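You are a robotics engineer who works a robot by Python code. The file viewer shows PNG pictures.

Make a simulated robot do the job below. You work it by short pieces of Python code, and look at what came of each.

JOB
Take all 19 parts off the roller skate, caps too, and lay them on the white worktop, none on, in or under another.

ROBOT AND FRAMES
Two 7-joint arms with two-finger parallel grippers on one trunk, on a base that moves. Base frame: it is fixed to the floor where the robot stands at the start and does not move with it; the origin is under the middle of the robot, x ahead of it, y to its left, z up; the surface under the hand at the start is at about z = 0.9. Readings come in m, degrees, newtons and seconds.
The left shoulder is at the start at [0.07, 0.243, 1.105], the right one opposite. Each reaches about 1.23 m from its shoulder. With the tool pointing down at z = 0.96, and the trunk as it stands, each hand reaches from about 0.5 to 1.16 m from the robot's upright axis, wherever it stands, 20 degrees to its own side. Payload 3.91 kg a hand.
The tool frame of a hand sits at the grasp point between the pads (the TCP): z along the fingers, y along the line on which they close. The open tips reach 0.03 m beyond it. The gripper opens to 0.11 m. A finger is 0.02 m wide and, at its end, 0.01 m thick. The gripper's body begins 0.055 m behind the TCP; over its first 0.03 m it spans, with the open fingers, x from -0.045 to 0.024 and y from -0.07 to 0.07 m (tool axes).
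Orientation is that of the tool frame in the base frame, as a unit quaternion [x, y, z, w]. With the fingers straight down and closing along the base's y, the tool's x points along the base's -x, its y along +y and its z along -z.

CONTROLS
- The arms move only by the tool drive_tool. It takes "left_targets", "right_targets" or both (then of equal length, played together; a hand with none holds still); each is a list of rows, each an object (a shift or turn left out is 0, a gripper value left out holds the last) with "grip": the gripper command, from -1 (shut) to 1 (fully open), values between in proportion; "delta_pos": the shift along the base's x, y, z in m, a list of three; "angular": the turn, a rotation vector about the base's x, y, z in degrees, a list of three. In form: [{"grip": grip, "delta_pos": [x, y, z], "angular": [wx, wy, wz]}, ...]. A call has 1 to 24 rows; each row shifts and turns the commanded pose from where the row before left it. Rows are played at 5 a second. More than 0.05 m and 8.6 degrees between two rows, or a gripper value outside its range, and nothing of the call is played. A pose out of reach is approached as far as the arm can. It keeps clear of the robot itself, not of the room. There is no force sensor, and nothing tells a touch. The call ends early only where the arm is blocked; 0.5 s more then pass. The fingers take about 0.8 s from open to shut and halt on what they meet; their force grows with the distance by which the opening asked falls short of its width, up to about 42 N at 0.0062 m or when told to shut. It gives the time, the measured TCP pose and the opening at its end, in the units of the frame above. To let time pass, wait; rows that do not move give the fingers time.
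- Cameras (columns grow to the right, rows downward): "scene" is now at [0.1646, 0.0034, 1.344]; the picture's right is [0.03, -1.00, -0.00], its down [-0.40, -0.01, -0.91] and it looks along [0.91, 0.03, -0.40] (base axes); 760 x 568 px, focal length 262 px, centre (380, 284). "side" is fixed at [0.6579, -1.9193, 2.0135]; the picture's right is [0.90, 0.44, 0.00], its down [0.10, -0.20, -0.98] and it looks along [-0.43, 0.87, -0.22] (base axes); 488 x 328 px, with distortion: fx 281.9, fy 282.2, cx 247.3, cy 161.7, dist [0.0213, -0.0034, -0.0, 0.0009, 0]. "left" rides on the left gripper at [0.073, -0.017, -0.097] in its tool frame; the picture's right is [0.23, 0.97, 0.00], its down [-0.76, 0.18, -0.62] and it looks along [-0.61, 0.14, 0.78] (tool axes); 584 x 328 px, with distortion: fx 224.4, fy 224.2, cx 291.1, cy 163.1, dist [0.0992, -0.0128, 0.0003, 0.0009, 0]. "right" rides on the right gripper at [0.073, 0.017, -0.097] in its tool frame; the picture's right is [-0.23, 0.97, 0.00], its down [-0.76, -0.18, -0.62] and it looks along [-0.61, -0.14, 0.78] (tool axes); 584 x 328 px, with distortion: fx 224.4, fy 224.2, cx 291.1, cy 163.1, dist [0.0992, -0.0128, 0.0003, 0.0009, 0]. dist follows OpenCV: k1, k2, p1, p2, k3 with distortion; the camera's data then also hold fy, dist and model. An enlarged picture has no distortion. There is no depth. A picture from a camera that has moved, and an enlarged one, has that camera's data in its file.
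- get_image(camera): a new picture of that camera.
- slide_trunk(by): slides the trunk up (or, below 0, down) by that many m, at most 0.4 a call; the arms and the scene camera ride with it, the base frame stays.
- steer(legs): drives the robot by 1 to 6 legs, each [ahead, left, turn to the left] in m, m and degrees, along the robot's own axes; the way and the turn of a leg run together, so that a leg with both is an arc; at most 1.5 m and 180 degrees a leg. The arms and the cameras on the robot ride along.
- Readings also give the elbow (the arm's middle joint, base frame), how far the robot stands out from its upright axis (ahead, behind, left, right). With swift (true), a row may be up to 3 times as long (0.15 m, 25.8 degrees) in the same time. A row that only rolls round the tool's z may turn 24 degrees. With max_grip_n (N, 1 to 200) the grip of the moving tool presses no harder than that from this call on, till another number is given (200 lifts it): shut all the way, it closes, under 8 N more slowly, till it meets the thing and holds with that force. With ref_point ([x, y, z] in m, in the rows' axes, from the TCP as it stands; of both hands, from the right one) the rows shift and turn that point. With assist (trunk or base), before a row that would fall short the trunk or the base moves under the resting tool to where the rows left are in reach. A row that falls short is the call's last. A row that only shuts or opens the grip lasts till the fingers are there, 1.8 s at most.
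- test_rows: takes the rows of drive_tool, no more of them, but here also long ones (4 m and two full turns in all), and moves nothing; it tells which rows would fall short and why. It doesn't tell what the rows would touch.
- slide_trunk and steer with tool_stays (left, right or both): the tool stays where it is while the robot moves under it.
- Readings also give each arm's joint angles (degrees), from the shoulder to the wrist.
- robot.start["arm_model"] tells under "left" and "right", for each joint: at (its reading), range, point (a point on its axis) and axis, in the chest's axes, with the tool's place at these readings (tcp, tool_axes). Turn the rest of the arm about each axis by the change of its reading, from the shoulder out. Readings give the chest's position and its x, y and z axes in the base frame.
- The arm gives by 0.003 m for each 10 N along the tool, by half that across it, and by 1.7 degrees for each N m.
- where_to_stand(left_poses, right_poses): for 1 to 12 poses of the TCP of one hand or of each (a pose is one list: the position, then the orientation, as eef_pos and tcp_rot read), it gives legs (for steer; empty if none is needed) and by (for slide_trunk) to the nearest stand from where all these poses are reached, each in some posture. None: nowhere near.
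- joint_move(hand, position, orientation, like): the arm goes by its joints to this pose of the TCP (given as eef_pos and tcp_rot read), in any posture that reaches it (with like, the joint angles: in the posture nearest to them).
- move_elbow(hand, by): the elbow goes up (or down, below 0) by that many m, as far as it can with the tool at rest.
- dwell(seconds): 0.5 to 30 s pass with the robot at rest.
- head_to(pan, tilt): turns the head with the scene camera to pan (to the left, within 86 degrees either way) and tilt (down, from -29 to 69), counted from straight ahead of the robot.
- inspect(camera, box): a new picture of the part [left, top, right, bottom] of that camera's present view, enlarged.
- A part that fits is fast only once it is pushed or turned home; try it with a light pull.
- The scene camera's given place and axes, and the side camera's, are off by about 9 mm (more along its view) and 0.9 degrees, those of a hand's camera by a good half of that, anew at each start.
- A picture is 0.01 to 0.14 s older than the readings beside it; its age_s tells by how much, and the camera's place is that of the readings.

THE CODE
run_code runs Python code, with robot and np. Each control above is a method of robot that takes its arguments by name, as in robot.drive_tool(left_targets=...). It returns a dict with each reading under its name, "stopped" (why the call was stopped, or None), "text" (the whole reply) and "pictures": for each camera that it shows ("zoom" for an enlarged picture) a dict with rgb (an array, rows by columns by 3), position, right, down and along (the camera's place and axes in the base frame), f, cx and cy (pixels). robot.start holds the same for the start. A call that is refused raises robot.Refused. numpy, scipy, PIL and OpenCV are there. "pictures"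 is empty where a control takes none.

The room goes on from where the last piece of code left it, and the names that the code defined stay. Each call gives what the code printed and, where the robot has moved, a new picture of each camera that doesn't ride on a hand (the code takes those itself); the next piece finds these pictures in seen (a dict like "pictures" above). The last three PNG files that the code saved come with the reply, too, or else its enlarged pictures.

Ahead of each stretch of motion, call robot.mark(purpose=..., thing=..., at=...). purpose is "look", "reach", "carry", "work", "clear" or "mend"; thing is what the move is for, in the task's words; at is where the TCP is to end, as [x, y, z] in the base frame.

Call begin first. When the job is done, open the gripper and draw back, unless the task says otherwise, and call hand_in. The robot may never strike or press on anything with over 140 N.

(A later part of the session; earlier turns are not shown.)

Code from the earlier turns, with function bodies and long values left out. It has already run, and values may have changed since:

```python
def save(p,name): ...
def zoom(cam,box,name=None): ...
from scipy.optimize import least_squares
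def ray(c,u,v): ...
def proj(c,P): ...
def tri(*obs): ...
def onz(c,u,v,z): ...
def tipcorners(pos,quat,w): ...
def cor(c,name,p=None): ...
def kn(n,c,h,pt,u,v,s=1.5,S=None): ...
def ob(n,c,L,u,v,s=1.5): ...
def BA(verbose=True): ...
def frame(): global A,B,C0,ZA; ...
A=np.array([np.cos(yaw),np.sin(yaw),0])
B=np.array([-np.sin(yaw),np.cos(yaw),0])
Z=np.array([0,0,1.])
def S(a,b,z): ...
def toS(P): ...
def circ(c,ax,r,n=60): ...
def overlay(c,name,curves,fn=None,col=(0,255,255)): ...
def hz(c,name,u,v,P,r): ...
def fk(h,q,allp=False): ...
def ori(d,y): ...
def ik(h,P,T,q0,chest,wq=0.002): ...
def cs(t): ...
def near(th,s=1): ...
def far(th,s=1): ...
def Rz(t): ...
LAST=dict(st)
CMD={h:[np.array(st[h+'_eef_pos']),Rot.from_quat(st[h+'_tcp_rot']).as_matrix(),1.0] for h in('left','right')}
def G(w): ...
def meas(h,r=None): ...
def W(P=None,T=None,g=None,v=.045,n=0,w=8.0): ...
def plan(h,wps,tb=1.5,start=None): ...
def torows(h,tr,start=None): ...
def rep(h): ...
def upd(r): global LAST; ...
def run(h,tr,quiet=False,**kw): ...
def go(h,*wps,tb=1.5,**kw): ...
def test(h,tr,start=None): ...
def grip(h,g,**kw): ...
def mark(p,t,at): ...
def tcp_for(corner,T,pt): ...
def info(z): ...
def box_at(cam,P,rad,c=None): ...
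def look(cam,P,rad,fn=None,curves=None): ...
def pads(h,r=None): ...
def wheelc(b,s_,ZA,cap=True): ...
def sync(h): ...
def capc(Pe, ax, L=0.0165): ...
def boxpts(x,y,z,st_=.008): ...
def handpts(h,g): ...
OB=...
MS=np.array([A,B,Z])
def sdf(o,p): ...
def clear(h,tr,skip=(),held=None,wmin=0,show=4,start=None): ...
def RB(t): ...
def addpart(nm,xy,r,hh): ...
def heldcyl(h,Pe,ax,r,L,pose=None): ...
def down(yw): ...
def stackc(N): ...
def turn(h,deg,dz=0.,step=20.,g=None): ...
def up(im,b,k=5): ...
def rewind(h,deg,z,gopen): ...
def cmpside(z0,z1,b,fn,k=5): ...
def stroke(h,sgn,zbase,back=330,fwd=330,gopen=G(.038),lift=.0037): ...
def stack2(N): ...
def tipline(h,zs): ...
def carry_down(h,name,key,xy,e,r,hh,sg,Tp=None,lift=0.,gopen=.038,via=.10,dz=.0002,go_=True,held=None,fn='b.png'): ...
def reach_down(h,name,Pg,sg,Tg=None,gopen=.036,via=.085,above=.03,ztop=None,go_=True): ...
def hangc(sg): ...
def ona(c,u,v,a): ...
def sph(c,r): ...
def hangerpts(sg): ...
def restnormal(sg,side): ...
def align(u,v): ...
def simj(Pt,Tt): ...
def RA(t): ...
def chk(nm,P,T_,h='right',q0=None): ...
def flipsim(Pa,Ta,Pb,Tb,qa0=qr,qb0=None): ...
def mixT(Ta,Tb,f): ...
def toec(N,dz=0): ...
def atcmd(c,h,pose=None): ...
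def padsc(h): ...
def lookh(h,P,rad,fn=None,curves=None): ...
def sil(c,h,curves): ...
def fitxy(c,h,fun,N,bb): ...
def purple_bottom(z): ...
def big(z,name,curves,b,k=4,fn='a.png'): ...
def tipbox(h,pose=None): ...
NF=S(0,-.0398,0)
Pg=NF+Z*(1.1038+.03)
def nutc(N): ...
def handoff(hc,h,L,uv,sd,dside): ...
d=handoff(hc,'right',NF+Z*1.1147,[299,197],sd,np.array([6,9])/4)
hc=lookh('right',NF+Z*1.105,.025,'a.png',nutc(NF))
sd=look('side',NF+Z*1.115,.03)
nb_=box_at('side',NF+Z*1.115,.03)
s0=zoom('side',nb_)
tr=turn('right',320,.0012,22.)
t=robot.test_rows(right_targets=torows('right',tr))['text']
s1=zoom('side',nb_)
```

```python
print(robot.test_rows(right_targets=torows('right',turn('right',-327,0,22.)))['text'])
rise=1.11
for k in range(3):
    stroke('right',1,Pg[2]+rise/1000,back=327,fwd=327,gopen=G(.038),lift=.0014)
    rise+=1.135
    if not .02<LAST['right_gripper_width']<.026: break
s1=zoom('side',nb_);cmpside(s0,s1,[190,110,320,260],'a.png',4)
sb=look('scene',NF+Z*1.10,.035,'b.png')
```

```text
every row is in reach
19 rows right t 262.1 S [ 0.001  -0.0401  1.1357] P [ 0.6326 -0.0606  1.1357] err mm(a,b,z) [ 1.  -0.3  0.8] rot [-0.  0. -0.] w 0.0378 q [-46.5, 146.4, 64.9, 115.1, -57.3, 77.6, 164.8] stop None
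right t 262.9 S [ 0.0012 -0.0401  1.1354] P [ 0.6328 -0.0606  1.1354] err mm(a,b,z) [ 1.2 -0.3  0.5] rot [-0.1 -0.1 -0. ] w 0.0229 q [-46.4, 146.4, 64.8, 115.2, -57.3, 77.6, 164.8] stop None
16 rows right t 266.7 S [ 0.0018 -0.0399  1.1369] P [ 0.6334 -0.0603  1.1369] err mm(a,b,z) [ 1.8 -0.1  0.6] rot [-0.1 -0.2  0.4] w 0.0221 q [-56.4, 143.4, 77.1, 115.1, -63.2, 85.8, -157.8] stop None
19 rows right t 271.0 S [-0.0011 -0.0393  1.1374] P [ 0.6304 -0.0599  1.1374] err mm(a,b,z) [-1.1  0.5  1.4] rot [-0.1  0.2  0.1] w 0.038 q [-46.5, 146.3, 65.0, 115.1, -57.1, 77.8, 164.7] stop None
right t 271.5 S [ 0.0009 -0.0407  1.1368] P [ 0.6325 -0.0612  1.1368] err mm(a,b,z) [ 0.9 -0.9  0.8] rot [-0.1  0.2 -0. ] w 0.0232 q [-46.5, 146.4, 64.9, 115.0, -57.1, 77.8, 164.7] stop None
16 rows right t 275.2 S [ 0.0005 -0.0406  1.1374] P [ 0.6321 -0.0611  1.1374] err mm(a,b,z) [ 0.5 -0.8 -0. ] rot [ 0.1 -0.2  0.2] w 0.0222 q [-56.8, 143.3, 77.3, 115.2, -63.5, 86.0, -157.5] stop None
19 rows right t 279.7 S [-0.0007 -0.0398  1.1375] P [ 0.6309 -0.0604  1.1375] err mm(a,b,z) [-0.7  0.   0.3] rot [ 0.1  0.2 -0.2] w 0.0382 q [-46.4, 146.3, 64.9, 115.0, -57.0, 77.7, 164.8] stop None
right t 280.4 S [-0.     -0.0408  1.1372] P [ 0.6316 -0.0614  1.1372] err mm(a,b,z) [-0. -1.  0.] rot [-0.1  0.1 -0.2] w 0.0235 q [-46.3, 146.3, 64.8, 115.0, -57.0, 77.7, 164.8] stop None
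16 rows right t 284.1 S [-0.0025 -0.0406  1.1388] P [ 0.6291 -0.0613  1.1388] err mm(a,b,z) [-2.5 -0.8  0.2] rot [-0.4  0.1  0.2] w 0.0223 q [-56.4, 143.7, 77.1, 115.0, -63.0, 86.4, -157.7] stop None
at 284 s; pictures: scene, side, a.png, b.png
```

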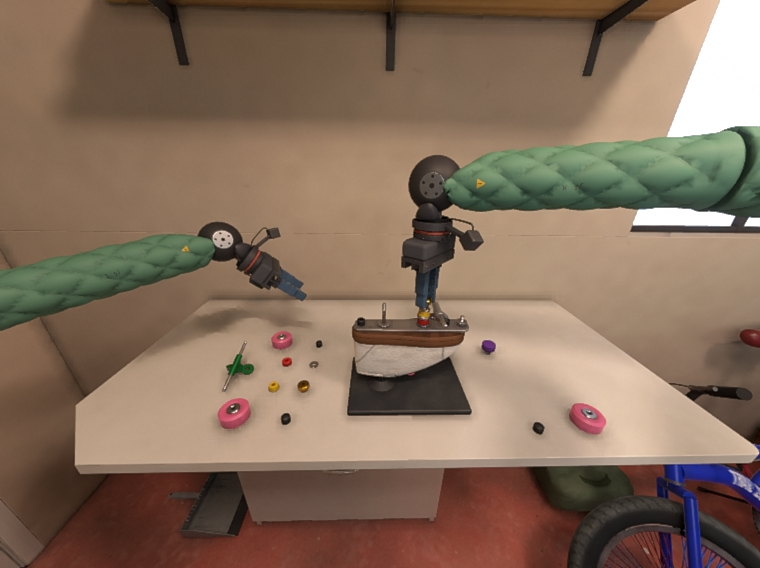

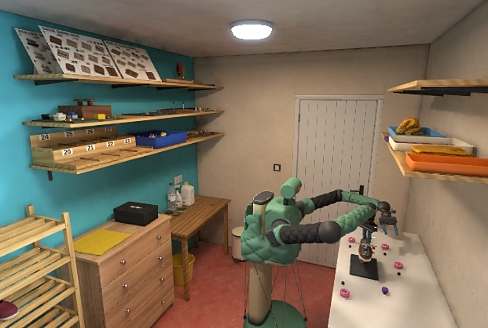

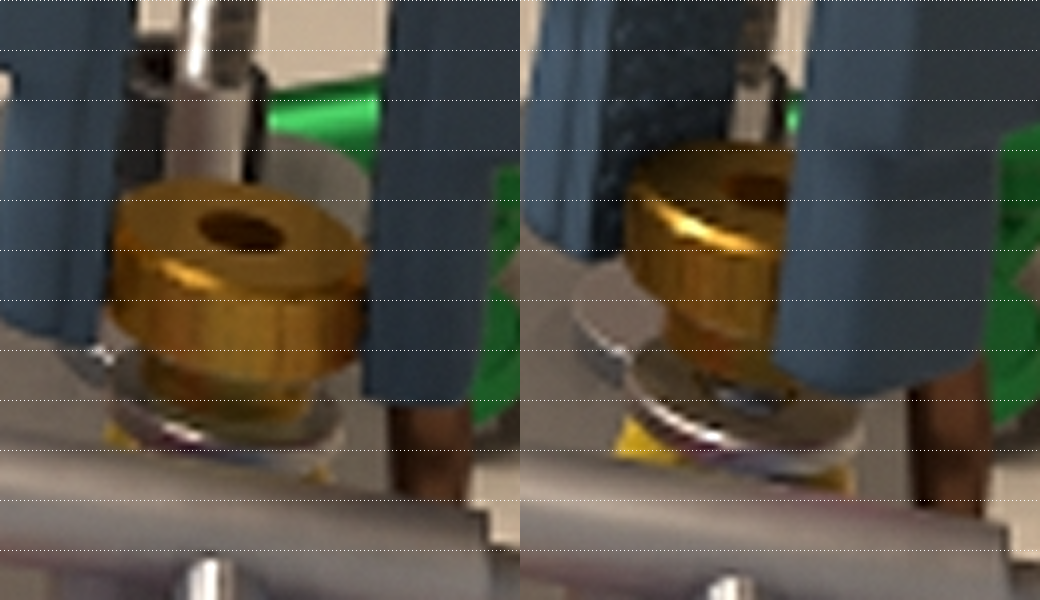

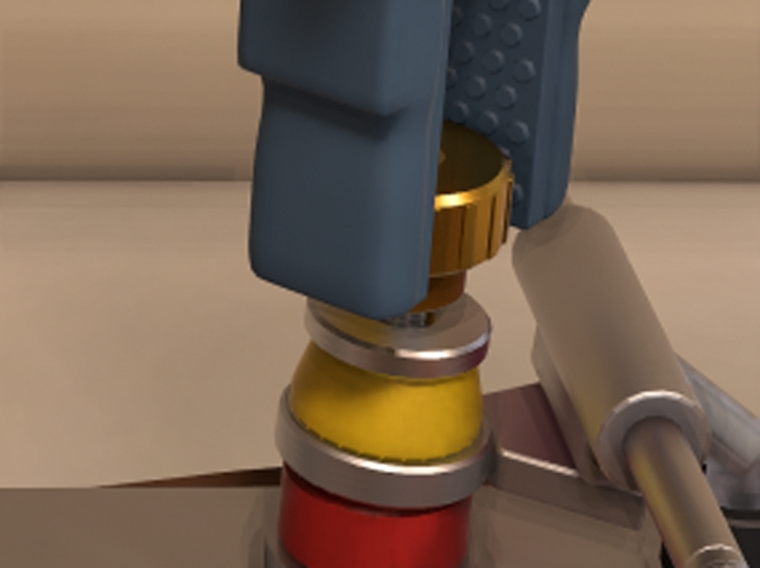

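```python
stroke('right',1,Pg[2]+rise/1000,back=327,fwd=334,gopen=G(.038),lift=.0037)
s1=zoom('side',nb_);cmpside(s0,s1,[190,110,320,260],'a.png',4)
sb=look('scene',NF+Z*1.10,.035,'b.png')
```

```text
19 rows right t 288.5 S [-0.0013 -0.041   1.1378] P [ 0.6303 -0.0617  1.1378] err mm(a,b,z) [-1.3 -1.2 -0.5] rot [ 0.1  0.2 -0.1] w 0.0382 q [-46.2, 146.4, 64.9, 115.0, -56.8, 77.9, 164.8] stop None
right t 289.2 S [ 0.0007 -0.0403  1.1383] P [ 0.6323 -0.0608  1.1383] err mm(a,b,z) [ 0.7 -0.5 -0. ] rot [0.  0.2 0.1] w 0.0232 q [-46.2, 146.4, 64.9, 114.9, -56.9, 77.9, 164.3] stop None
17 rows right t 293.0 S [ 0.0001 -0.0392  1.1417] P [ 0.6316 -0.0598  1.1417] err mm(a,b,z) [ 0.1  0.6 -0.3] rot [-0.1 -0.2  0.1] w 0.0231 q [-56.0, 143.5, 77.2, 114.8, -62.6, 86.4, -164.9] stop None
at 293 s; pictures: scene, side, a.png, b.png
```

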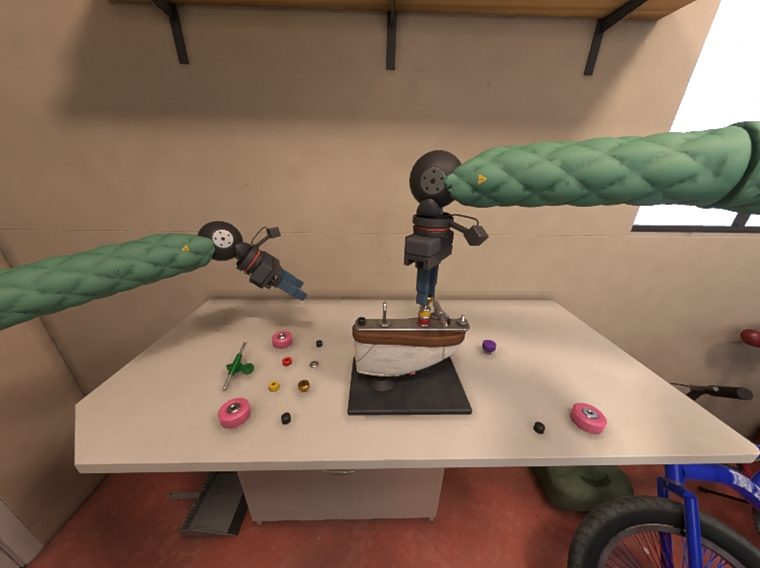

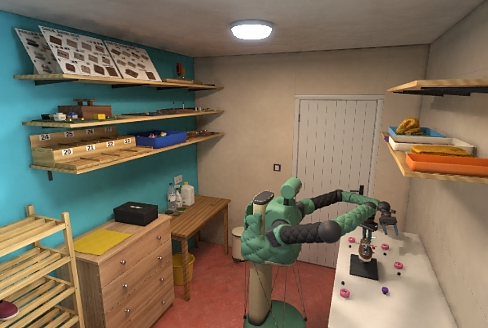

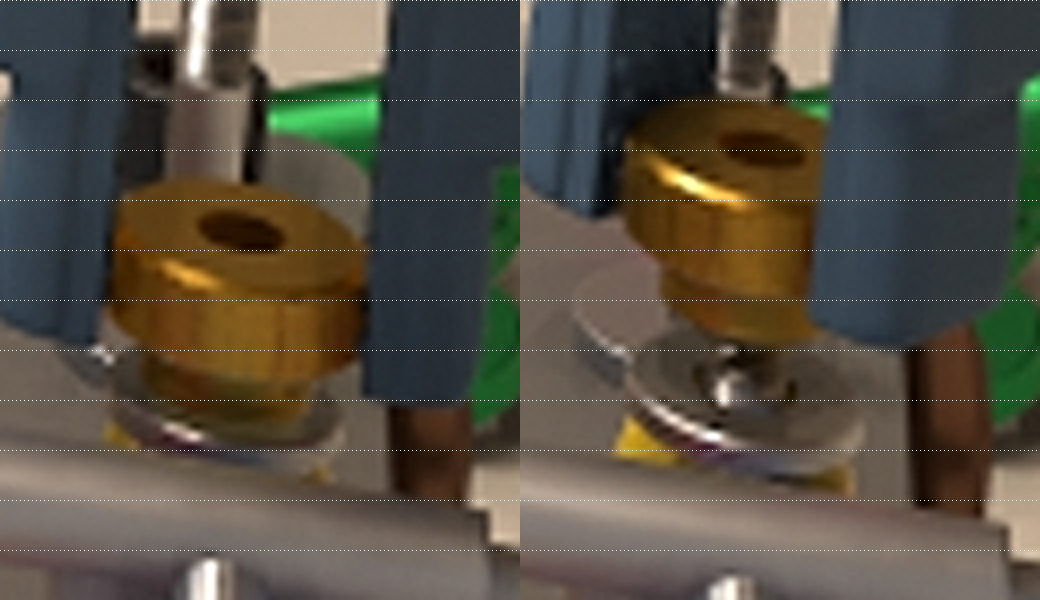

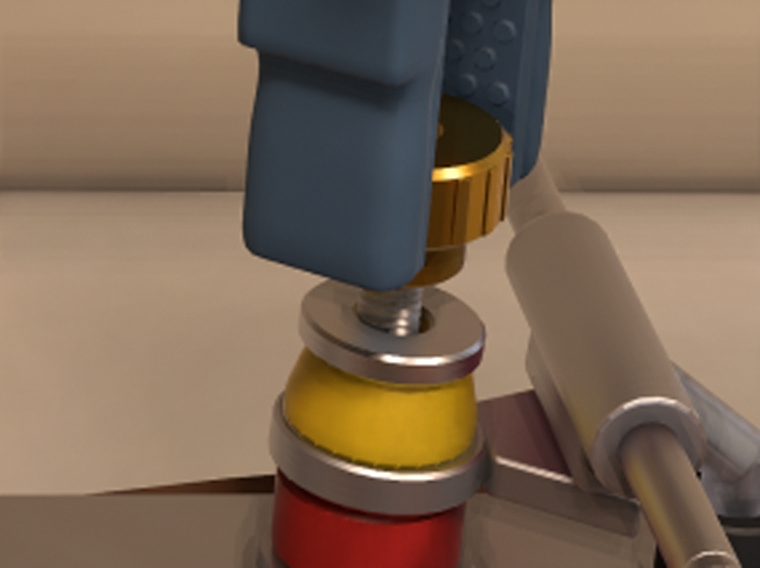

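```python
OB['stackF']=('cyl',(0,-.04,1.079),2,.0135,.0185);OB['pinF']=('cyl',(0,-.04,1.084),2,.004,.024)
carry_down('right','front kingpin nut','nutF',(.62,-.28),.0352,.013,.017,-1,Tp=down(-15),lift=.018,gopen=.038,via=.13,dz=.0002,fn='c.png')
sb=look('scene',NF+Z*1.09,.03,'a.png',stack2(NF))
sd=look('side',NF+Z*1.095,.03);big(sd,'side',[circ(NF+Z*z,Z,r) for z,r in((1.108,.003),(1.0975,.0115),(1.094,.0115))],[170,80,340,240],4,'b.png');
```

```text
clear: [(('table', 'held'), np.float64(0.2), 19), (('pinF', 'held'), np.float64(0.8), 0), (('table', 'fing'), np.float64(5.4), 19), (('pinF', 'fing'), np.float64(10.7), 0), (('stackF', 'held'), np.float64(11.3), 0), (('hangerF', 'held'), np.float64(12.9), 0)]
20 rows right t 297.5 S [-0.0278 -0.259   0.9371] P [ 0.6195 -0.281   0.9371] err mm(a,b,z) [-0.6 -1.   1.7] rot [-0.1  0.1  0.2] w 0.0231 q [-50.3, 124.9, 45.8, 125.6, -77.8, 69.7, -109.4] stop None
right t 298.0 S [-0.0276 -0.2585  0.9368] P [ 0.6197 -0.2805  0.9368] err mm(a,b,z) [-0.3 -0.5  1.4] rot [-0.1  0.1  0.2] w 0.0383 q [-50.3, 125.0, 45.8, 125.6, -77.8, 69.7, -109.4] stop None
at 298 s; pictures: scene, side, c.png, a.png, b.png
```

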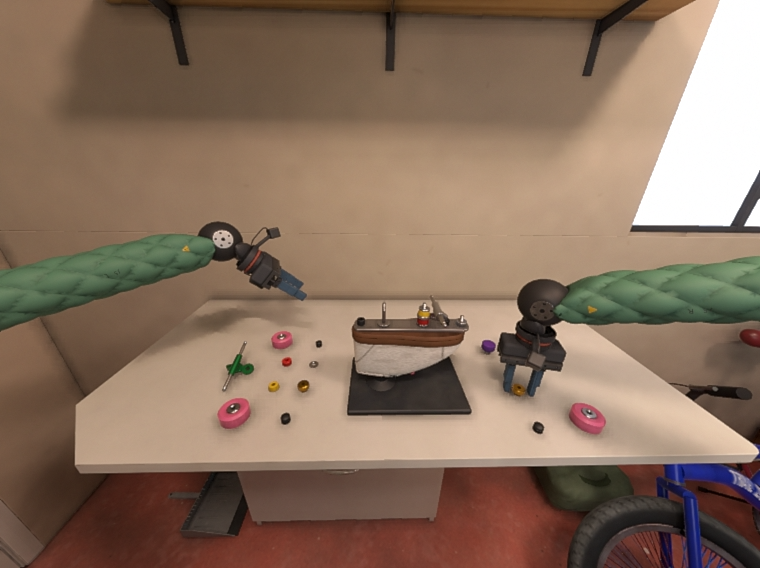

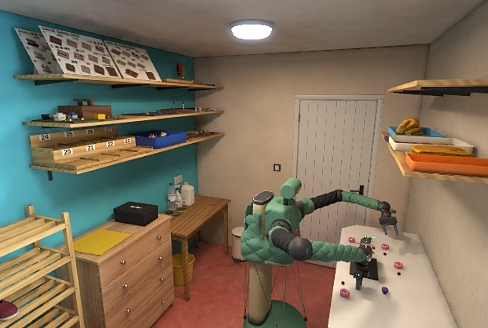

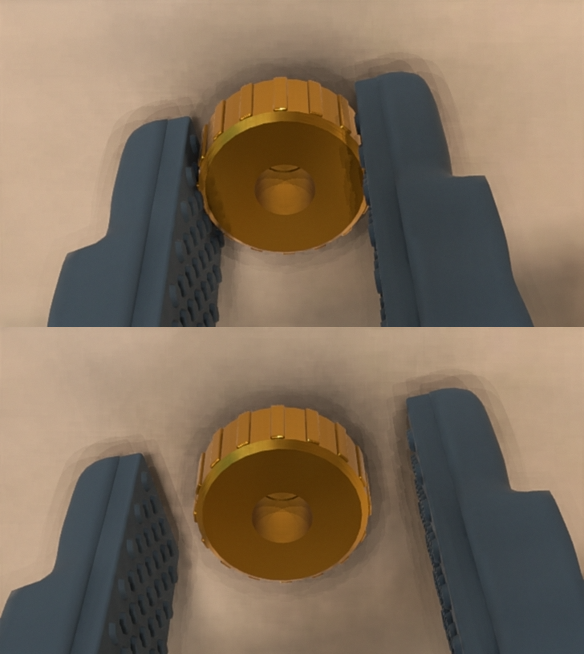

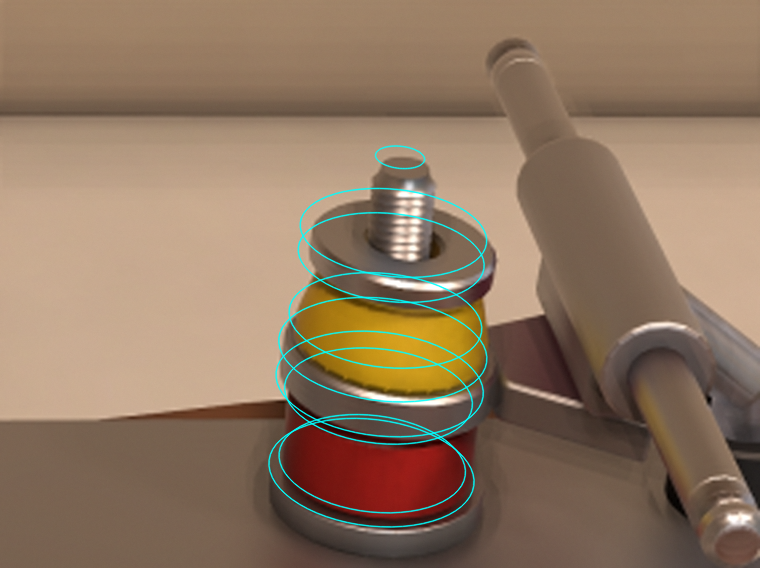

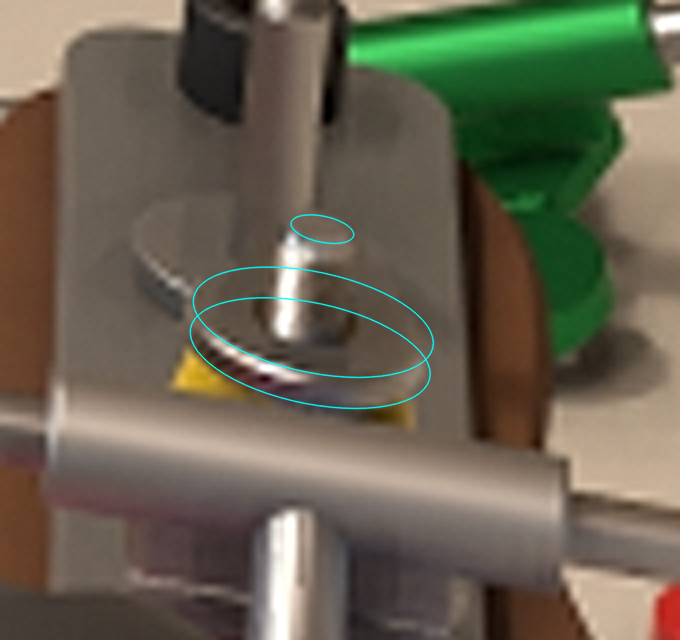

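```python
NW=NF-B*.0009
Pg=NW+Z*(1.0946+.03)
reach_down('right','front kingpin washer',Pg,-1,Tg=down(-90),gopen=.034,via=.125,above=.028)
wc=[circ(NW+Z*z,Z,r) for z,r in((1.0975,.0115),(1.094,.0115))]
sd=look('side',NF+Z*1.095,.03);big(sd,'side',tipbox('right')+wc,[170,80,340,240],4,'b.png');
sb=look('scene',NF+Z*1.09,.03,'a.png',tipbox('right')+wc+[circ(NF+Z*1.0637,Z,.013)])
hc=lookh('right',NF+Z*1.095,.022,'c.png',wc)
```

```text
clear: [(('stackF', 'fing'), np.float64(3.5), 17), (('t_nutF', 'fing'), np.float64(6.0), 0), (('hangerF', 'fing'), np.float64(8.1), 17), (('table', 'fing'), np.float64(10.4), 0), (('axleF', 'fing'), np.float64(12.1), 17), (('pinF', 'fing'), np.float64(13.0), 16)]
18 rows right t 302.1 S [-0.0008 -0.0415  1.1266] P [ 0.6309 -0.0621  1.1266] err mm(a,b,z) [-0.8 -0.8  2. ] rot [-0.   0.2 -0. ] w 0.0343 q [-47.0, 146.2, 64.5, 115.6, -57.8, 77.1, -23.9] stop None
at 302 s; pictures: scene, side, b.png, a.png, c.png
```

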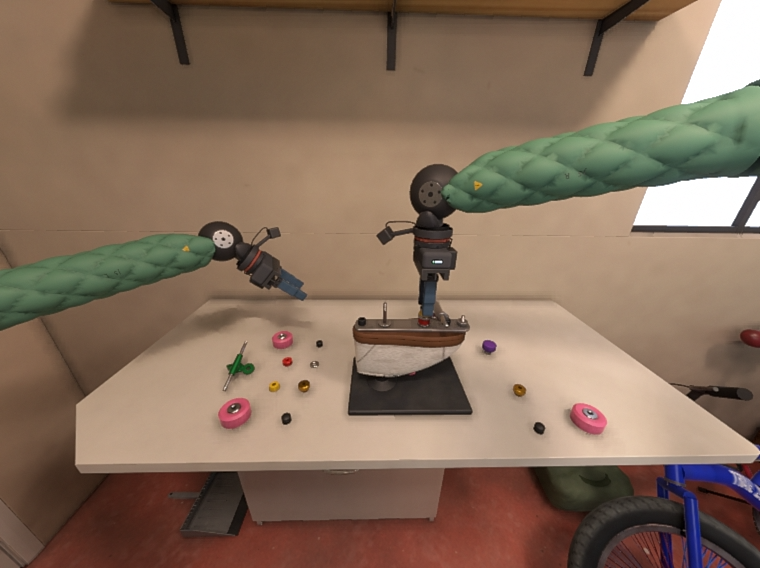

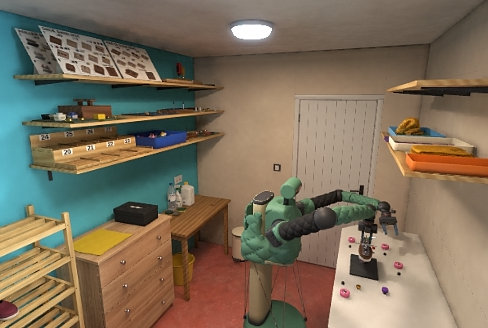

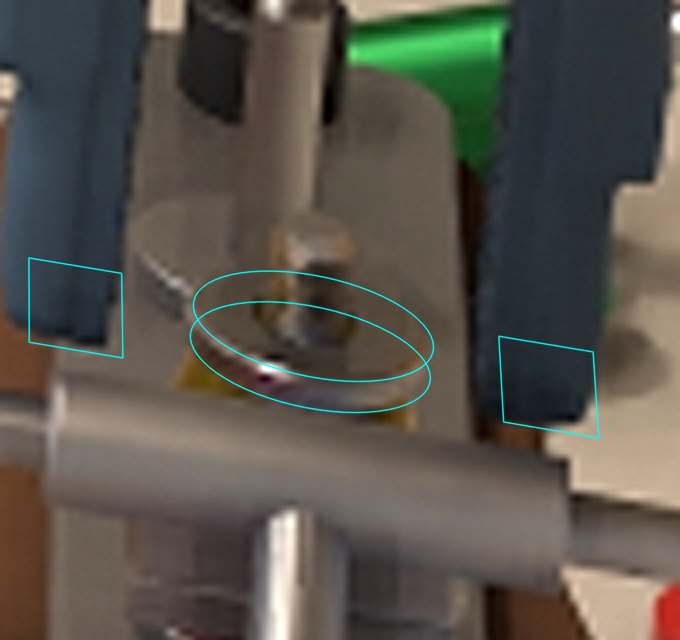

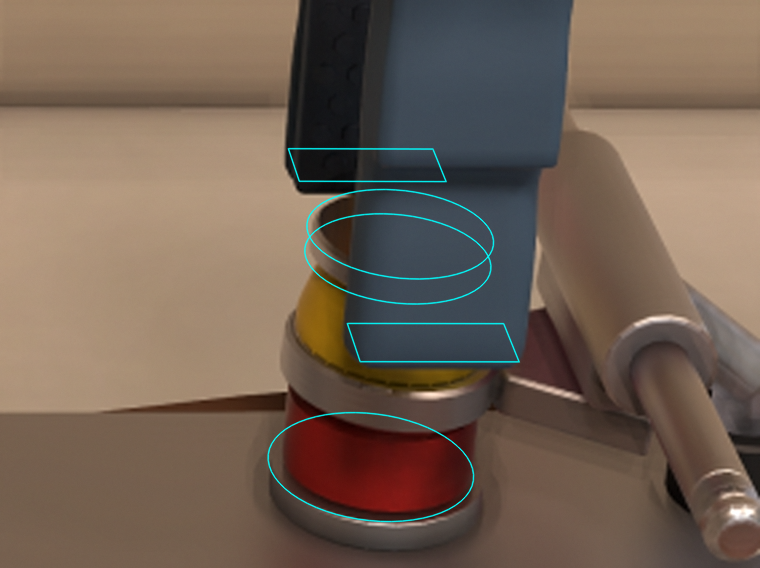

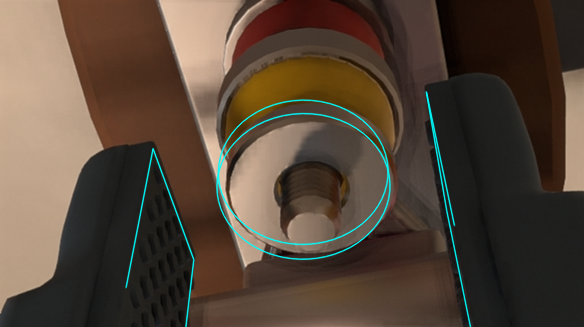

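```python
CMD['right'][0]=CMD['right'][0]-A*.001-B*.0002+Z*.0011
Pg=NW+Z*(1.0944+.03)
run('right',[(Pg,CMD['right'][1],G(.030))])
grip('right',-1,max_grip_n=12)
nb_=box_at('side',NF+Z*1.105,.03);s0=zoom('side',nb_)
assert .020<LAST['right_gripper_width']<.025
mark('carry','front kingpin washer',[.69,-.30,.93])
go('right',W(Pg+Z*.024,v=.009),tb=1)
s1=zoom('side',nb_);cmpside(s0,s1,[170,80,340,250],'a.png',3)
hc=lookh('right',NF+Z*1.119,.022,'b.png')
```

```text
1 rows right t 302.8 S [ 0.0004 -0.0402  1.125 ] P [ 0.632  -0.0607  1.125 ] err mm(a,b,z) [0.4 0.5 0.6] rot [-0.1  0.2 -0. ] w 0.0301 q [-47.1, 146.3, 64.4, 115.5, -57.9, 77.0, -24.0] stop None
right t 304.0 S [ 0.     -0.0398  1.1253] P [ 0.6316 -0.0604  1.1253] err mm(a,b,z) [0.  0.9 0.9] rot [-0.3 -0.  -0.1] w 0.0226 q [-46.9, 146.4, 64.2, 115.6, -58.1, 76.9, -23.8] stop None
4 rows right t 305.2 S [ 0.0002 -0.041   1.1483] P [ 0.6318 -0.0615  1.1483] err mm(a,b,z) [ 0.2 -0.3 -0.1] rot [-0.3 -0.  -0.2] w 0.0226 q [-45.9, 146.3, 65.5, 114.4, -56.5, 78.9, -24.5] stop None
at 305 s; pictures: scene, side, a.png, b.png
```

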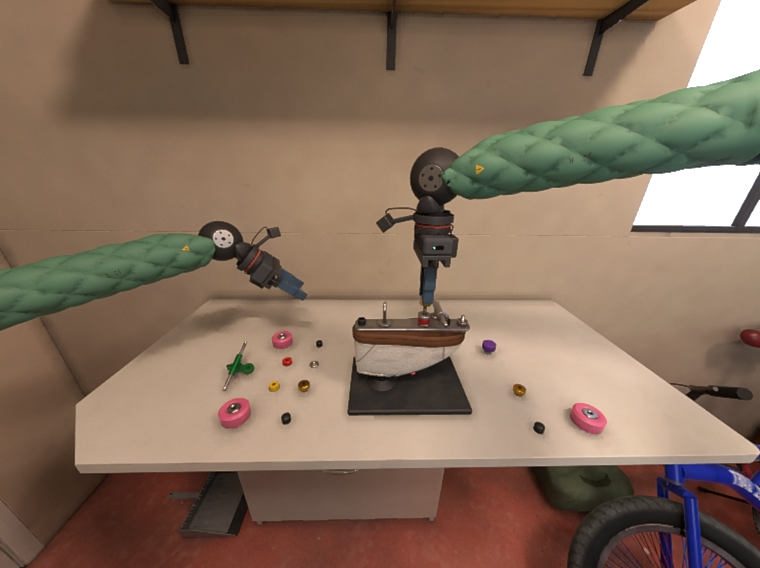

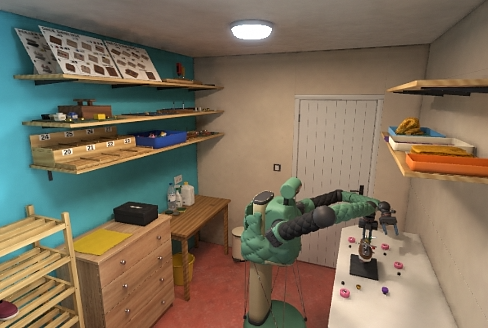

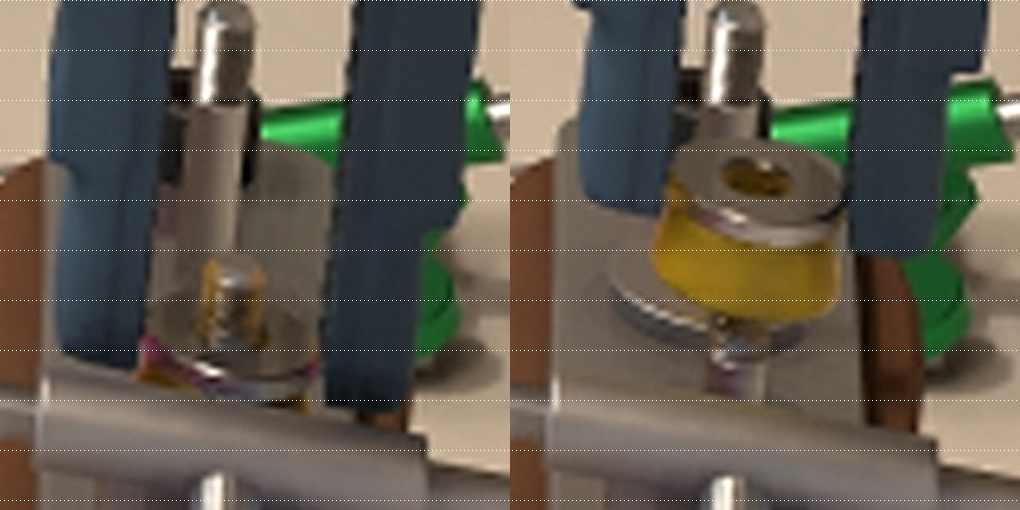

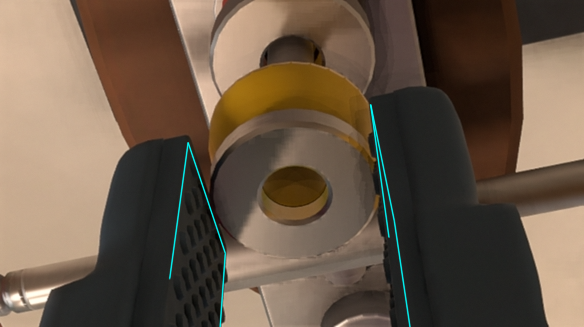

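```python
Pg2=Pg+Z*.0012
mark('mend','front kingpin washer',Pg2)
go('right',W(Pg2,v=.008),tb=1)
s0=zoom('side',nb_)
grip('right',G(.029))
s1=zoom('side',nb_);cmpside(s0,s1,[170,80,340,250],'a.png',3)
hc=lookh('right',NF+Z*1.095,.022,'b.png',wc)
```

```text
4 rows right t 306.4 S [ 0.0012 -0.0411  1.1249] P [ 0.6328 -0.0616  1.1249] err mm(a,b,z) [ 1.2 -0.4 -0.7] rot [-0.2 -0.  -0.1] w 0.0226 q [-46.7, 146.4, 64.2, 115.6, -57.8, 77.0, -24.0] stop None
right t 306.9 S [ 0.0014 -0.0419  1.1259] P [ 0.6331 -0.0624  1.1259] err mm(a,b,z) [ 1.4 -1.2  0.3] rot [-0.2  0.1 -0.2] w 0.0293 q [-46.7, 146.5, 64.1, 115.5, -57.8, 77.0, -24.0] stop None
at 307 s; pictures: scene, side, a.png, b.png
```

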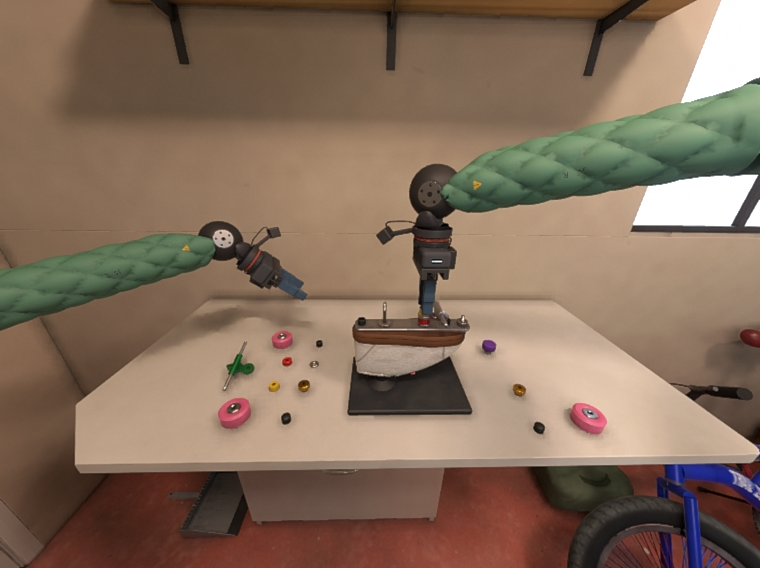

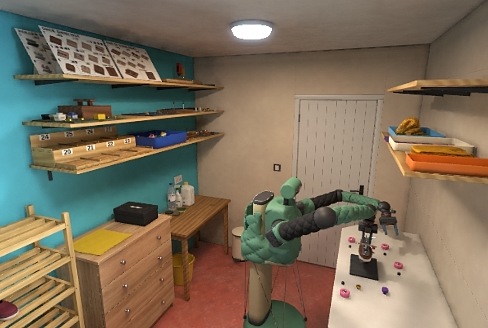

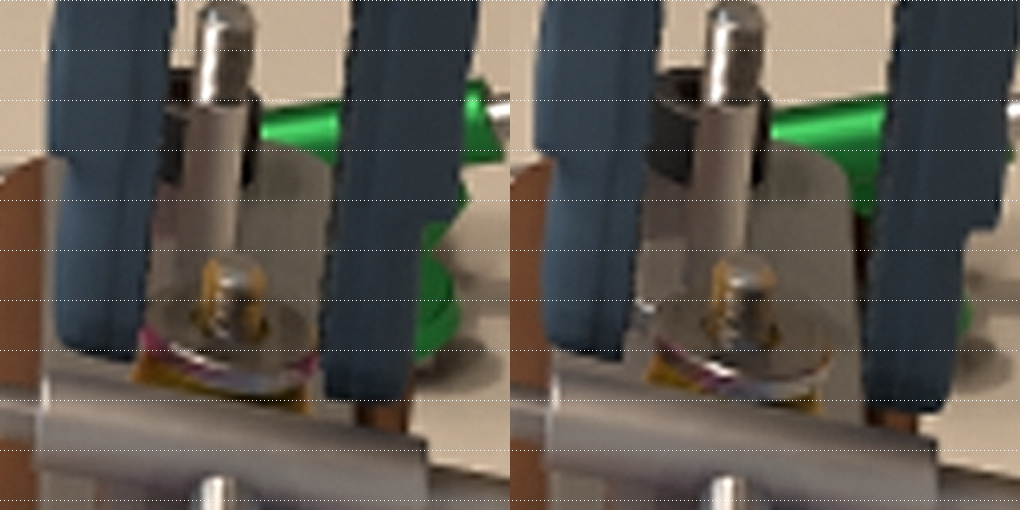

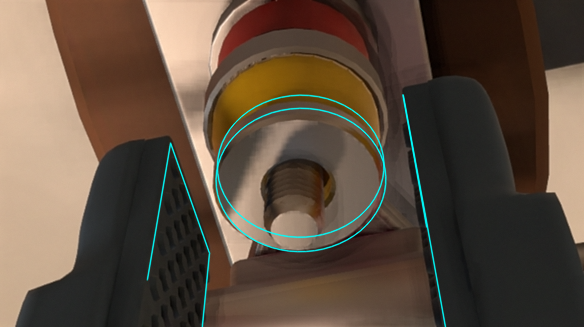

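```python
grip('right',-1,max_grip_n=12)
assert .020<LAST['right_gripper_width']<.025
mark('carry','front kingpin washer',[.69,-.30,.93])
go('right',W(Pg2+Z*.021,v=.008),tb=1)
s0=s1;s1=zoom('side',nb_);cmpside(s0,s1,[170,80,340,250],'a.png',3)
hc=lookh('right',NF+Z*1.116,.022,'b.png')
```

```text
right t 307.9 S [ 0.0014 -0.0417  1.1262] P [ 0.6331 -0.0622  1.1262] err mm(a,b,z) [ 1.4 -1.   0.6] rot [-0.1  0.2 -0.3] w 0.0222 q [-46.8, 146.4, 64.2, 115.4, -57.6, 76.9, -24.1] stop None
4 rows right t 309.0 S [-0.0001 -0.0413  1.1463] P [ 0.6316 -0.0619  1.1463] err mm(a,b,z) [-0.1 -0.6 -0.3] rot [ 0.1  0.2 -0.3] w 0.0221 q [-46.0, 146.2, 65.2, 114.5, -56.4, 78.5, -24.6] stop None
at 309 s; pictures: scene, side, a.png, b.png
```

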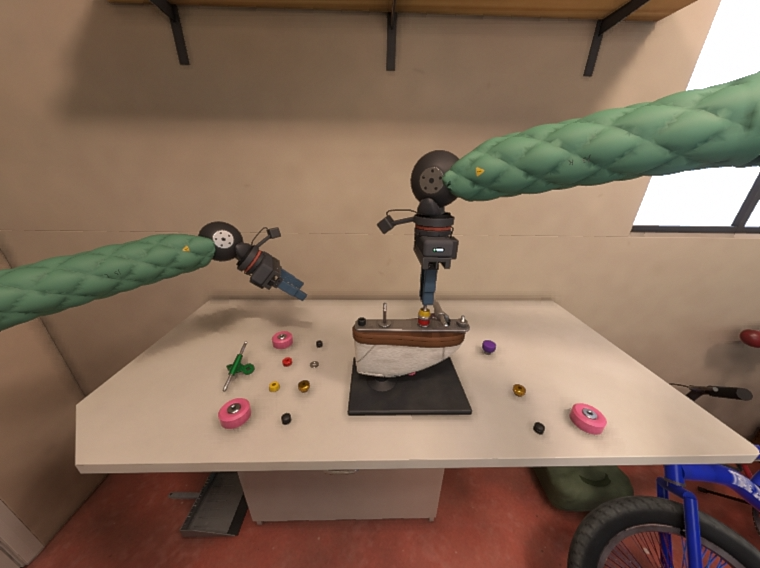

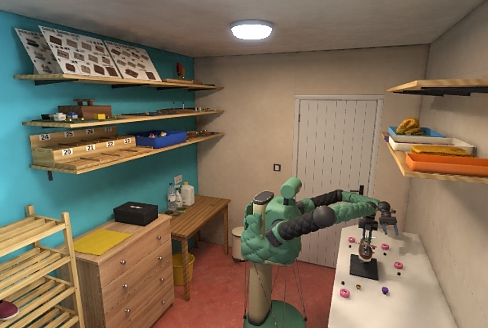

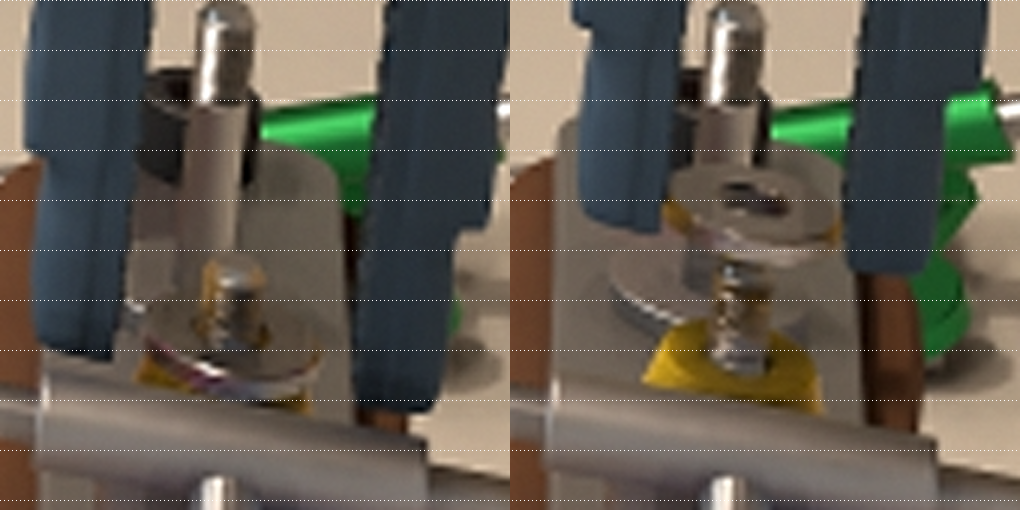

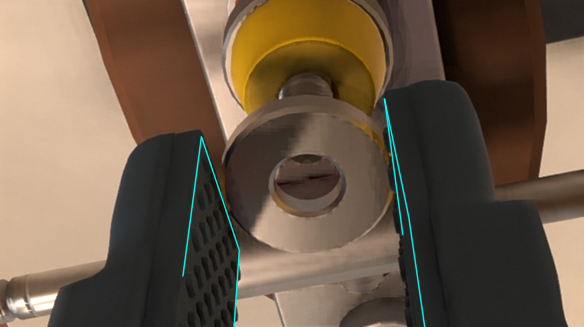

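```python
OB['stackF']=('cyl',(0,-.04,1.078),2,.0135,.016)
carry_down('right','front kingpin washer','washF',(.69,-.31),.0308,.0115,.0035,-1,gopen=.036,via=.17,dz=.0004)
Pg=NW+Z*(1.0840+.03)
reach_down('right','front yellow cushion',Pg,-1,ztop=1.152,via=.16)
yc=[circ(NW+Z*z,Z,r) for z,r in((1.0942,.01),(1.082,.013))]
sb=look('scene',NF+Z*1.085,.03,'a.png',tipbox('right')+yc+[circ(NF+Z*1.0637,Z,.013)])
hc=lookh('right',NF+Z*1.088,.022,'c.png',yc)
```

```text
clear: [(('table', 'held'), np.float64(0.4), 12), (('table', 'fing'), np.float64(1.2), 12), (('pinF', 'held'), np.float64(7.9), 0), (('pinF', 'fing'), np.float64(11.6), 0), (('hangerF', 'held'), np.float64(15.2), 0), (('hangerF', 'fing'), np.float64(16.0), 0)]
13 rows right t 312.1 S [ 0.0409 -0.2932  0.931 ] P [ 0.6905 -0.3102  0.931 ] err mm(a,b,z) [ 0.5 -0.2 -0.2] rot [ 0.1  0.2 -0.1] w 0.0221 q [-51.3, 127.9, 43.5, 115.8, -74.7, 68.0, -42.6] stop None
right t 312.6 S [ 0.0412 -0.2927  0.9307] P [ 0.6907 -0.3097  0.9307] err mm(a,b,z) [ 0.7  0.2 -0.5] rot [-0.   0.3 -0.1] w 0.0364 q [-51.3, 128.0, 43.5, 115.8, -74.7, 68.0, -42.6] stop None
clear: [(('stackF', 'fing'), np.float64(4.5), 13), (('table', 'fing'), np.float64(6.1), 0), (('t_washF', 'fing'), np.float64(7.0), 0), (('hangerF', 'fing'), np.float64(8.1), 14), (('axleF', 'fing'), np.float64(12.1), 14), (('pinF', 'fing'), np.float64(14.0), 12)]
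15 rows right t 316.0 S [-0.0003 -0.0388  1.1138] P [ 0.6312 -0.0594  1.1138] err mm(a,b,z) [-0.3  1.9 -0.2] rot [-0.2  0.2 -0.1] w 0.0364 q [-48.0, 146.3, 64.5, 116.0, -58.9, 76.6, -23.2] stop None
at 316 s; pictures: scene, side, b.png, a.png, c.png
```

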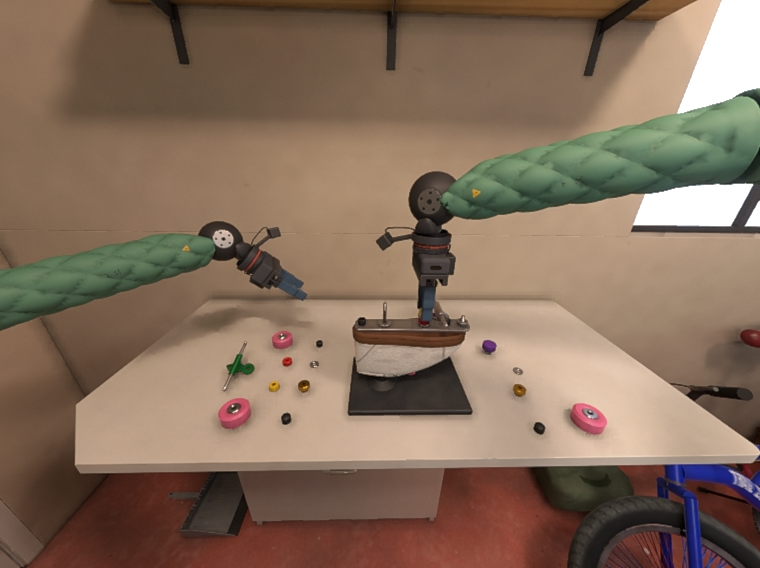

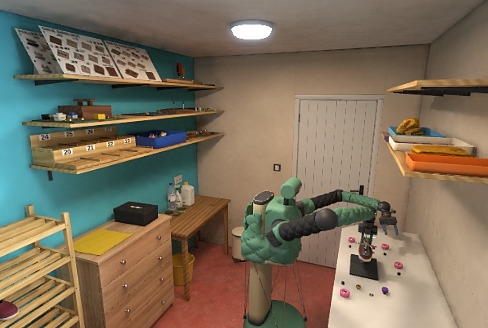

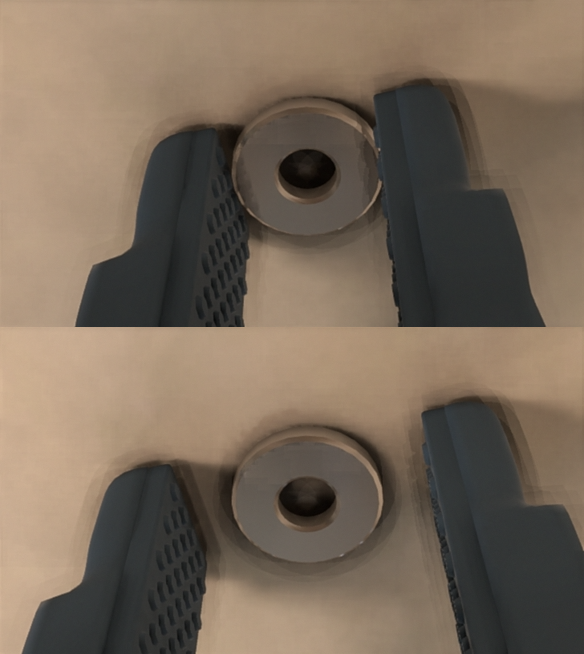

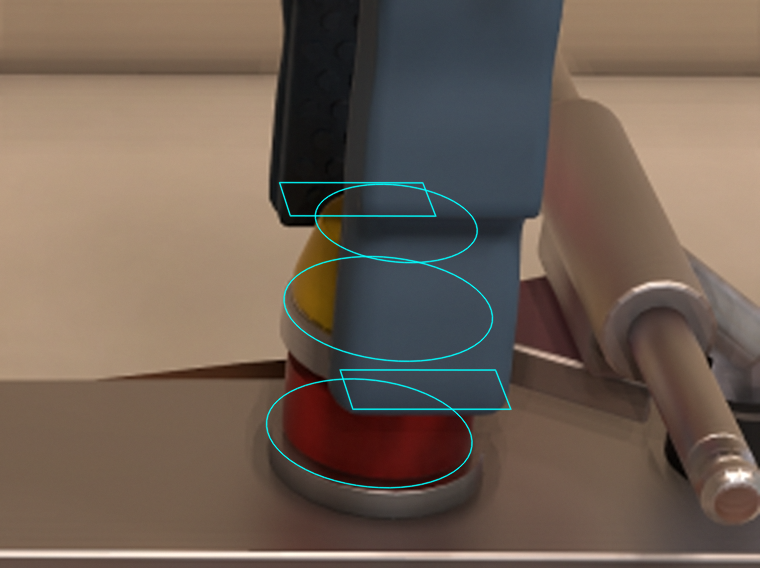

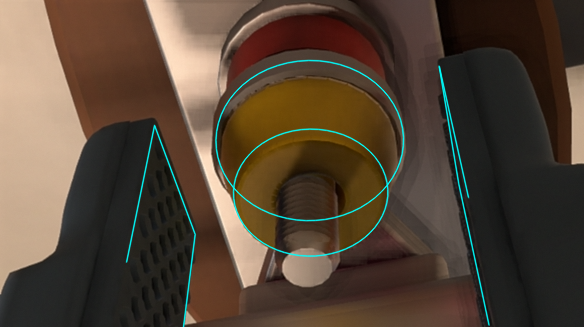

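```python
Pg=Pg+Z*.0007-B*.0006
run('right',[(Pg,CMD['right'][1],G(.032))])
grip('right',-1,max_grip_n=18)
assert .019<LAST['right_gripper_width']<.0245
mark('carry','front yellow cushion',[.63,-.37,.933])
go('right',W(Pg+Z*.006,v=.005),W(Pg+Z*.035,v=.012),tb=1)
s0=s1;s1=zoom('side',nb_);cmpside(s0,s1,[170,60,340,230],'a.png',3)
sb=look('scene',NF+Z*1.09-B*.012,.04,'c.png')
```

```text
1 rows right t 316.6 S [-0.0001 -0.0388  1.1135] P [ 0.6314 -0.0594  1.1135] err mm(a,b,z) [-0.1  2.5 -1.2] rot [-0.3  0.2 -0.1] w 0.0332 q [-48.0, 146.3, 64.5, 116.0, -58.9, 76.6, -23.3] stop None
right t 317.8 S [ 0.0008 -0.0397  1.1136] P [ 0.6323 -0.0602  1.1136] err mm(a,b,z) [ 0.8  1.6 -1.1] rot [-0.2  0.1 -0.1] w 0.022 q [-47.9, 146.3, 64.4, 116.0, -58.9, 76.7, -23.3] stop None
5 rows right t 319.3 S [ 0.0007 -0.0399  1.1493] P [ 0.6323 -0.0604  1.1493] err mm(a,b,z) [ 0.7  1.4 -0.4] rot [-0.2  0.1 -0.1] w 0.022 q [-46.5, 146.2, 66.1, 114.4, -56.8, 79.4, -24.3] stop None
at 319 s; pictures: scene, side, a.png, c.png
```

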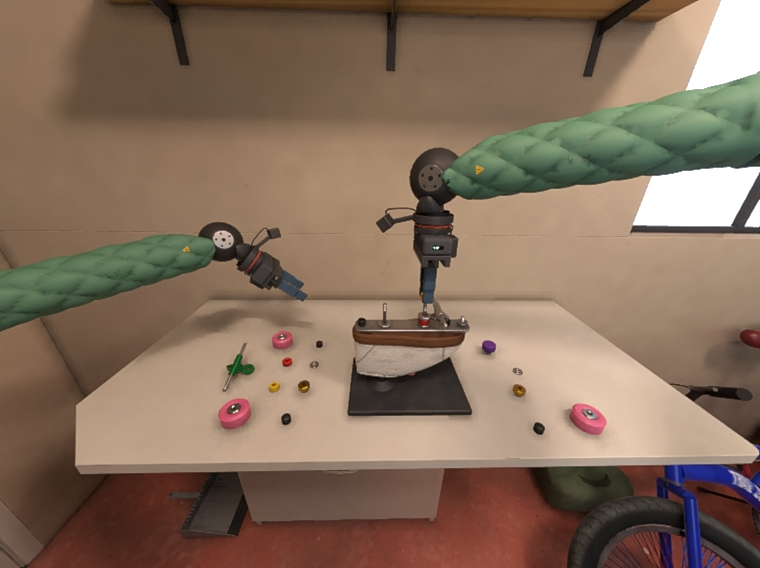

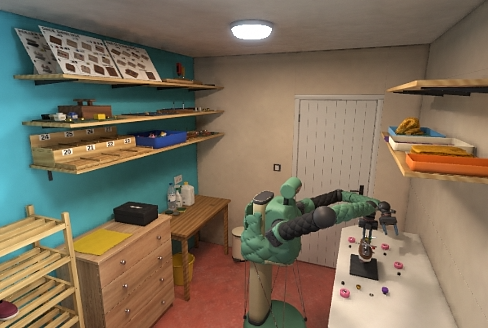

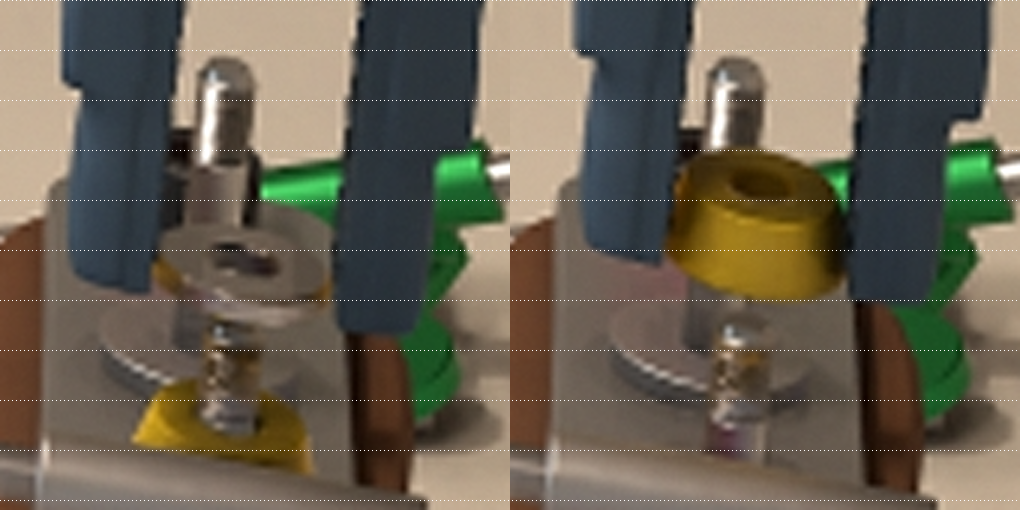

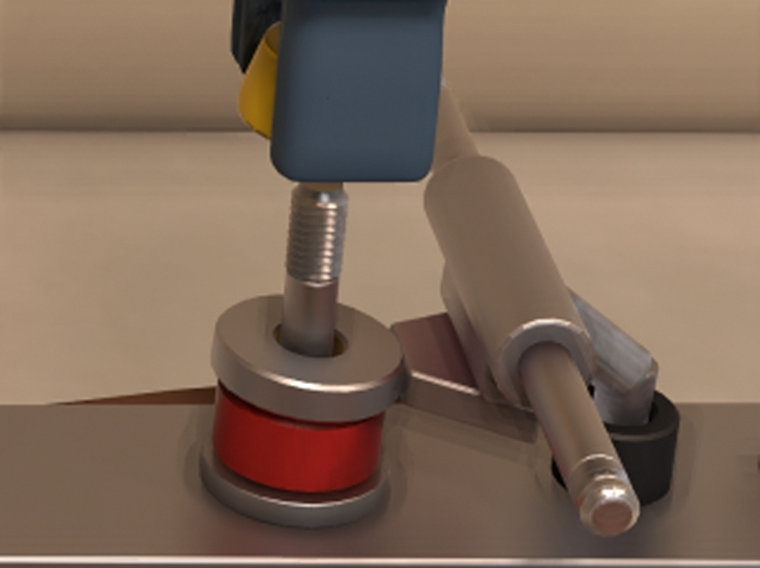

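```python
c=cor(sb,'scene')
pin=ona(c,319,190,0);seat=ona(c,293,470,0);print('pin',pin,'seat',seat)
for nm,u,v,a in[('ring',310,340,0),('axend',610,515,-.06),('tube',545,358,-.025),('tubefar',467,192,.025),('knee',632,372,0)]:
    print(nm,ona(c,u,v,a))
OB['stackF']=('cyl',(0,-.04,1.072),2,.0135,.010)
carry_down('right','front yellow cushion','yelF',(.635,-.37),.032,.012,.012,-1,gopen=.036,via=.18,dz=.0002)
```

```text
pin [-0.     -0.0403  1.1062] seat [-0.     -0.0404  1.0604]
ring [-0.     -0.041   1.0821]
axend [-0.06   -0.0675  1.0918]
tube [-0.025  -0.0674  1.094 ]
tubefar [ 0.025  -0.0679  1.0926]
knee [-0.     -0.0878  1.0769]
clear: [(('table', 'held'), np.float64(0.2), 13), (('table', 'fing'), np.float64(2.2), 13), (('pinF', 'held'), np.float64(9.8), 0), (('pinF', 'fing'), np.float64(14.3), 0), (('hangerF', 'held'), np.float64(17.1), 0), (('hangerF', 'fing'), np.float64(19.1), 0)]
14 rows right t 323.0 S [-0.0177 -0.3493  0.9316] P [ 0.636  -0.3703  0.9316] err mm(a,b,z) [ 1.  -0.4 -0.6] rot [-0.3 -0.  -0.1] w 0.022 q [-47.5, 117.5, 41.8, 121.8, -79.2, 73.0, -44.2] stop None
right t 323.9 S [-0.0175 -0.3492  0.9318] P [ 0.6362 -0.3702  0.9318] err mm(a,b,z) [ 1.2 -0.3 -0.4] rot [-0.2  0.2 -0.1] w 0.0362 q [-47.5, 117.5, 41.8, 121.8, -79.1, 73.0, -44.2] stop None
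at 324 s; pictures: scene, side, b.png
```

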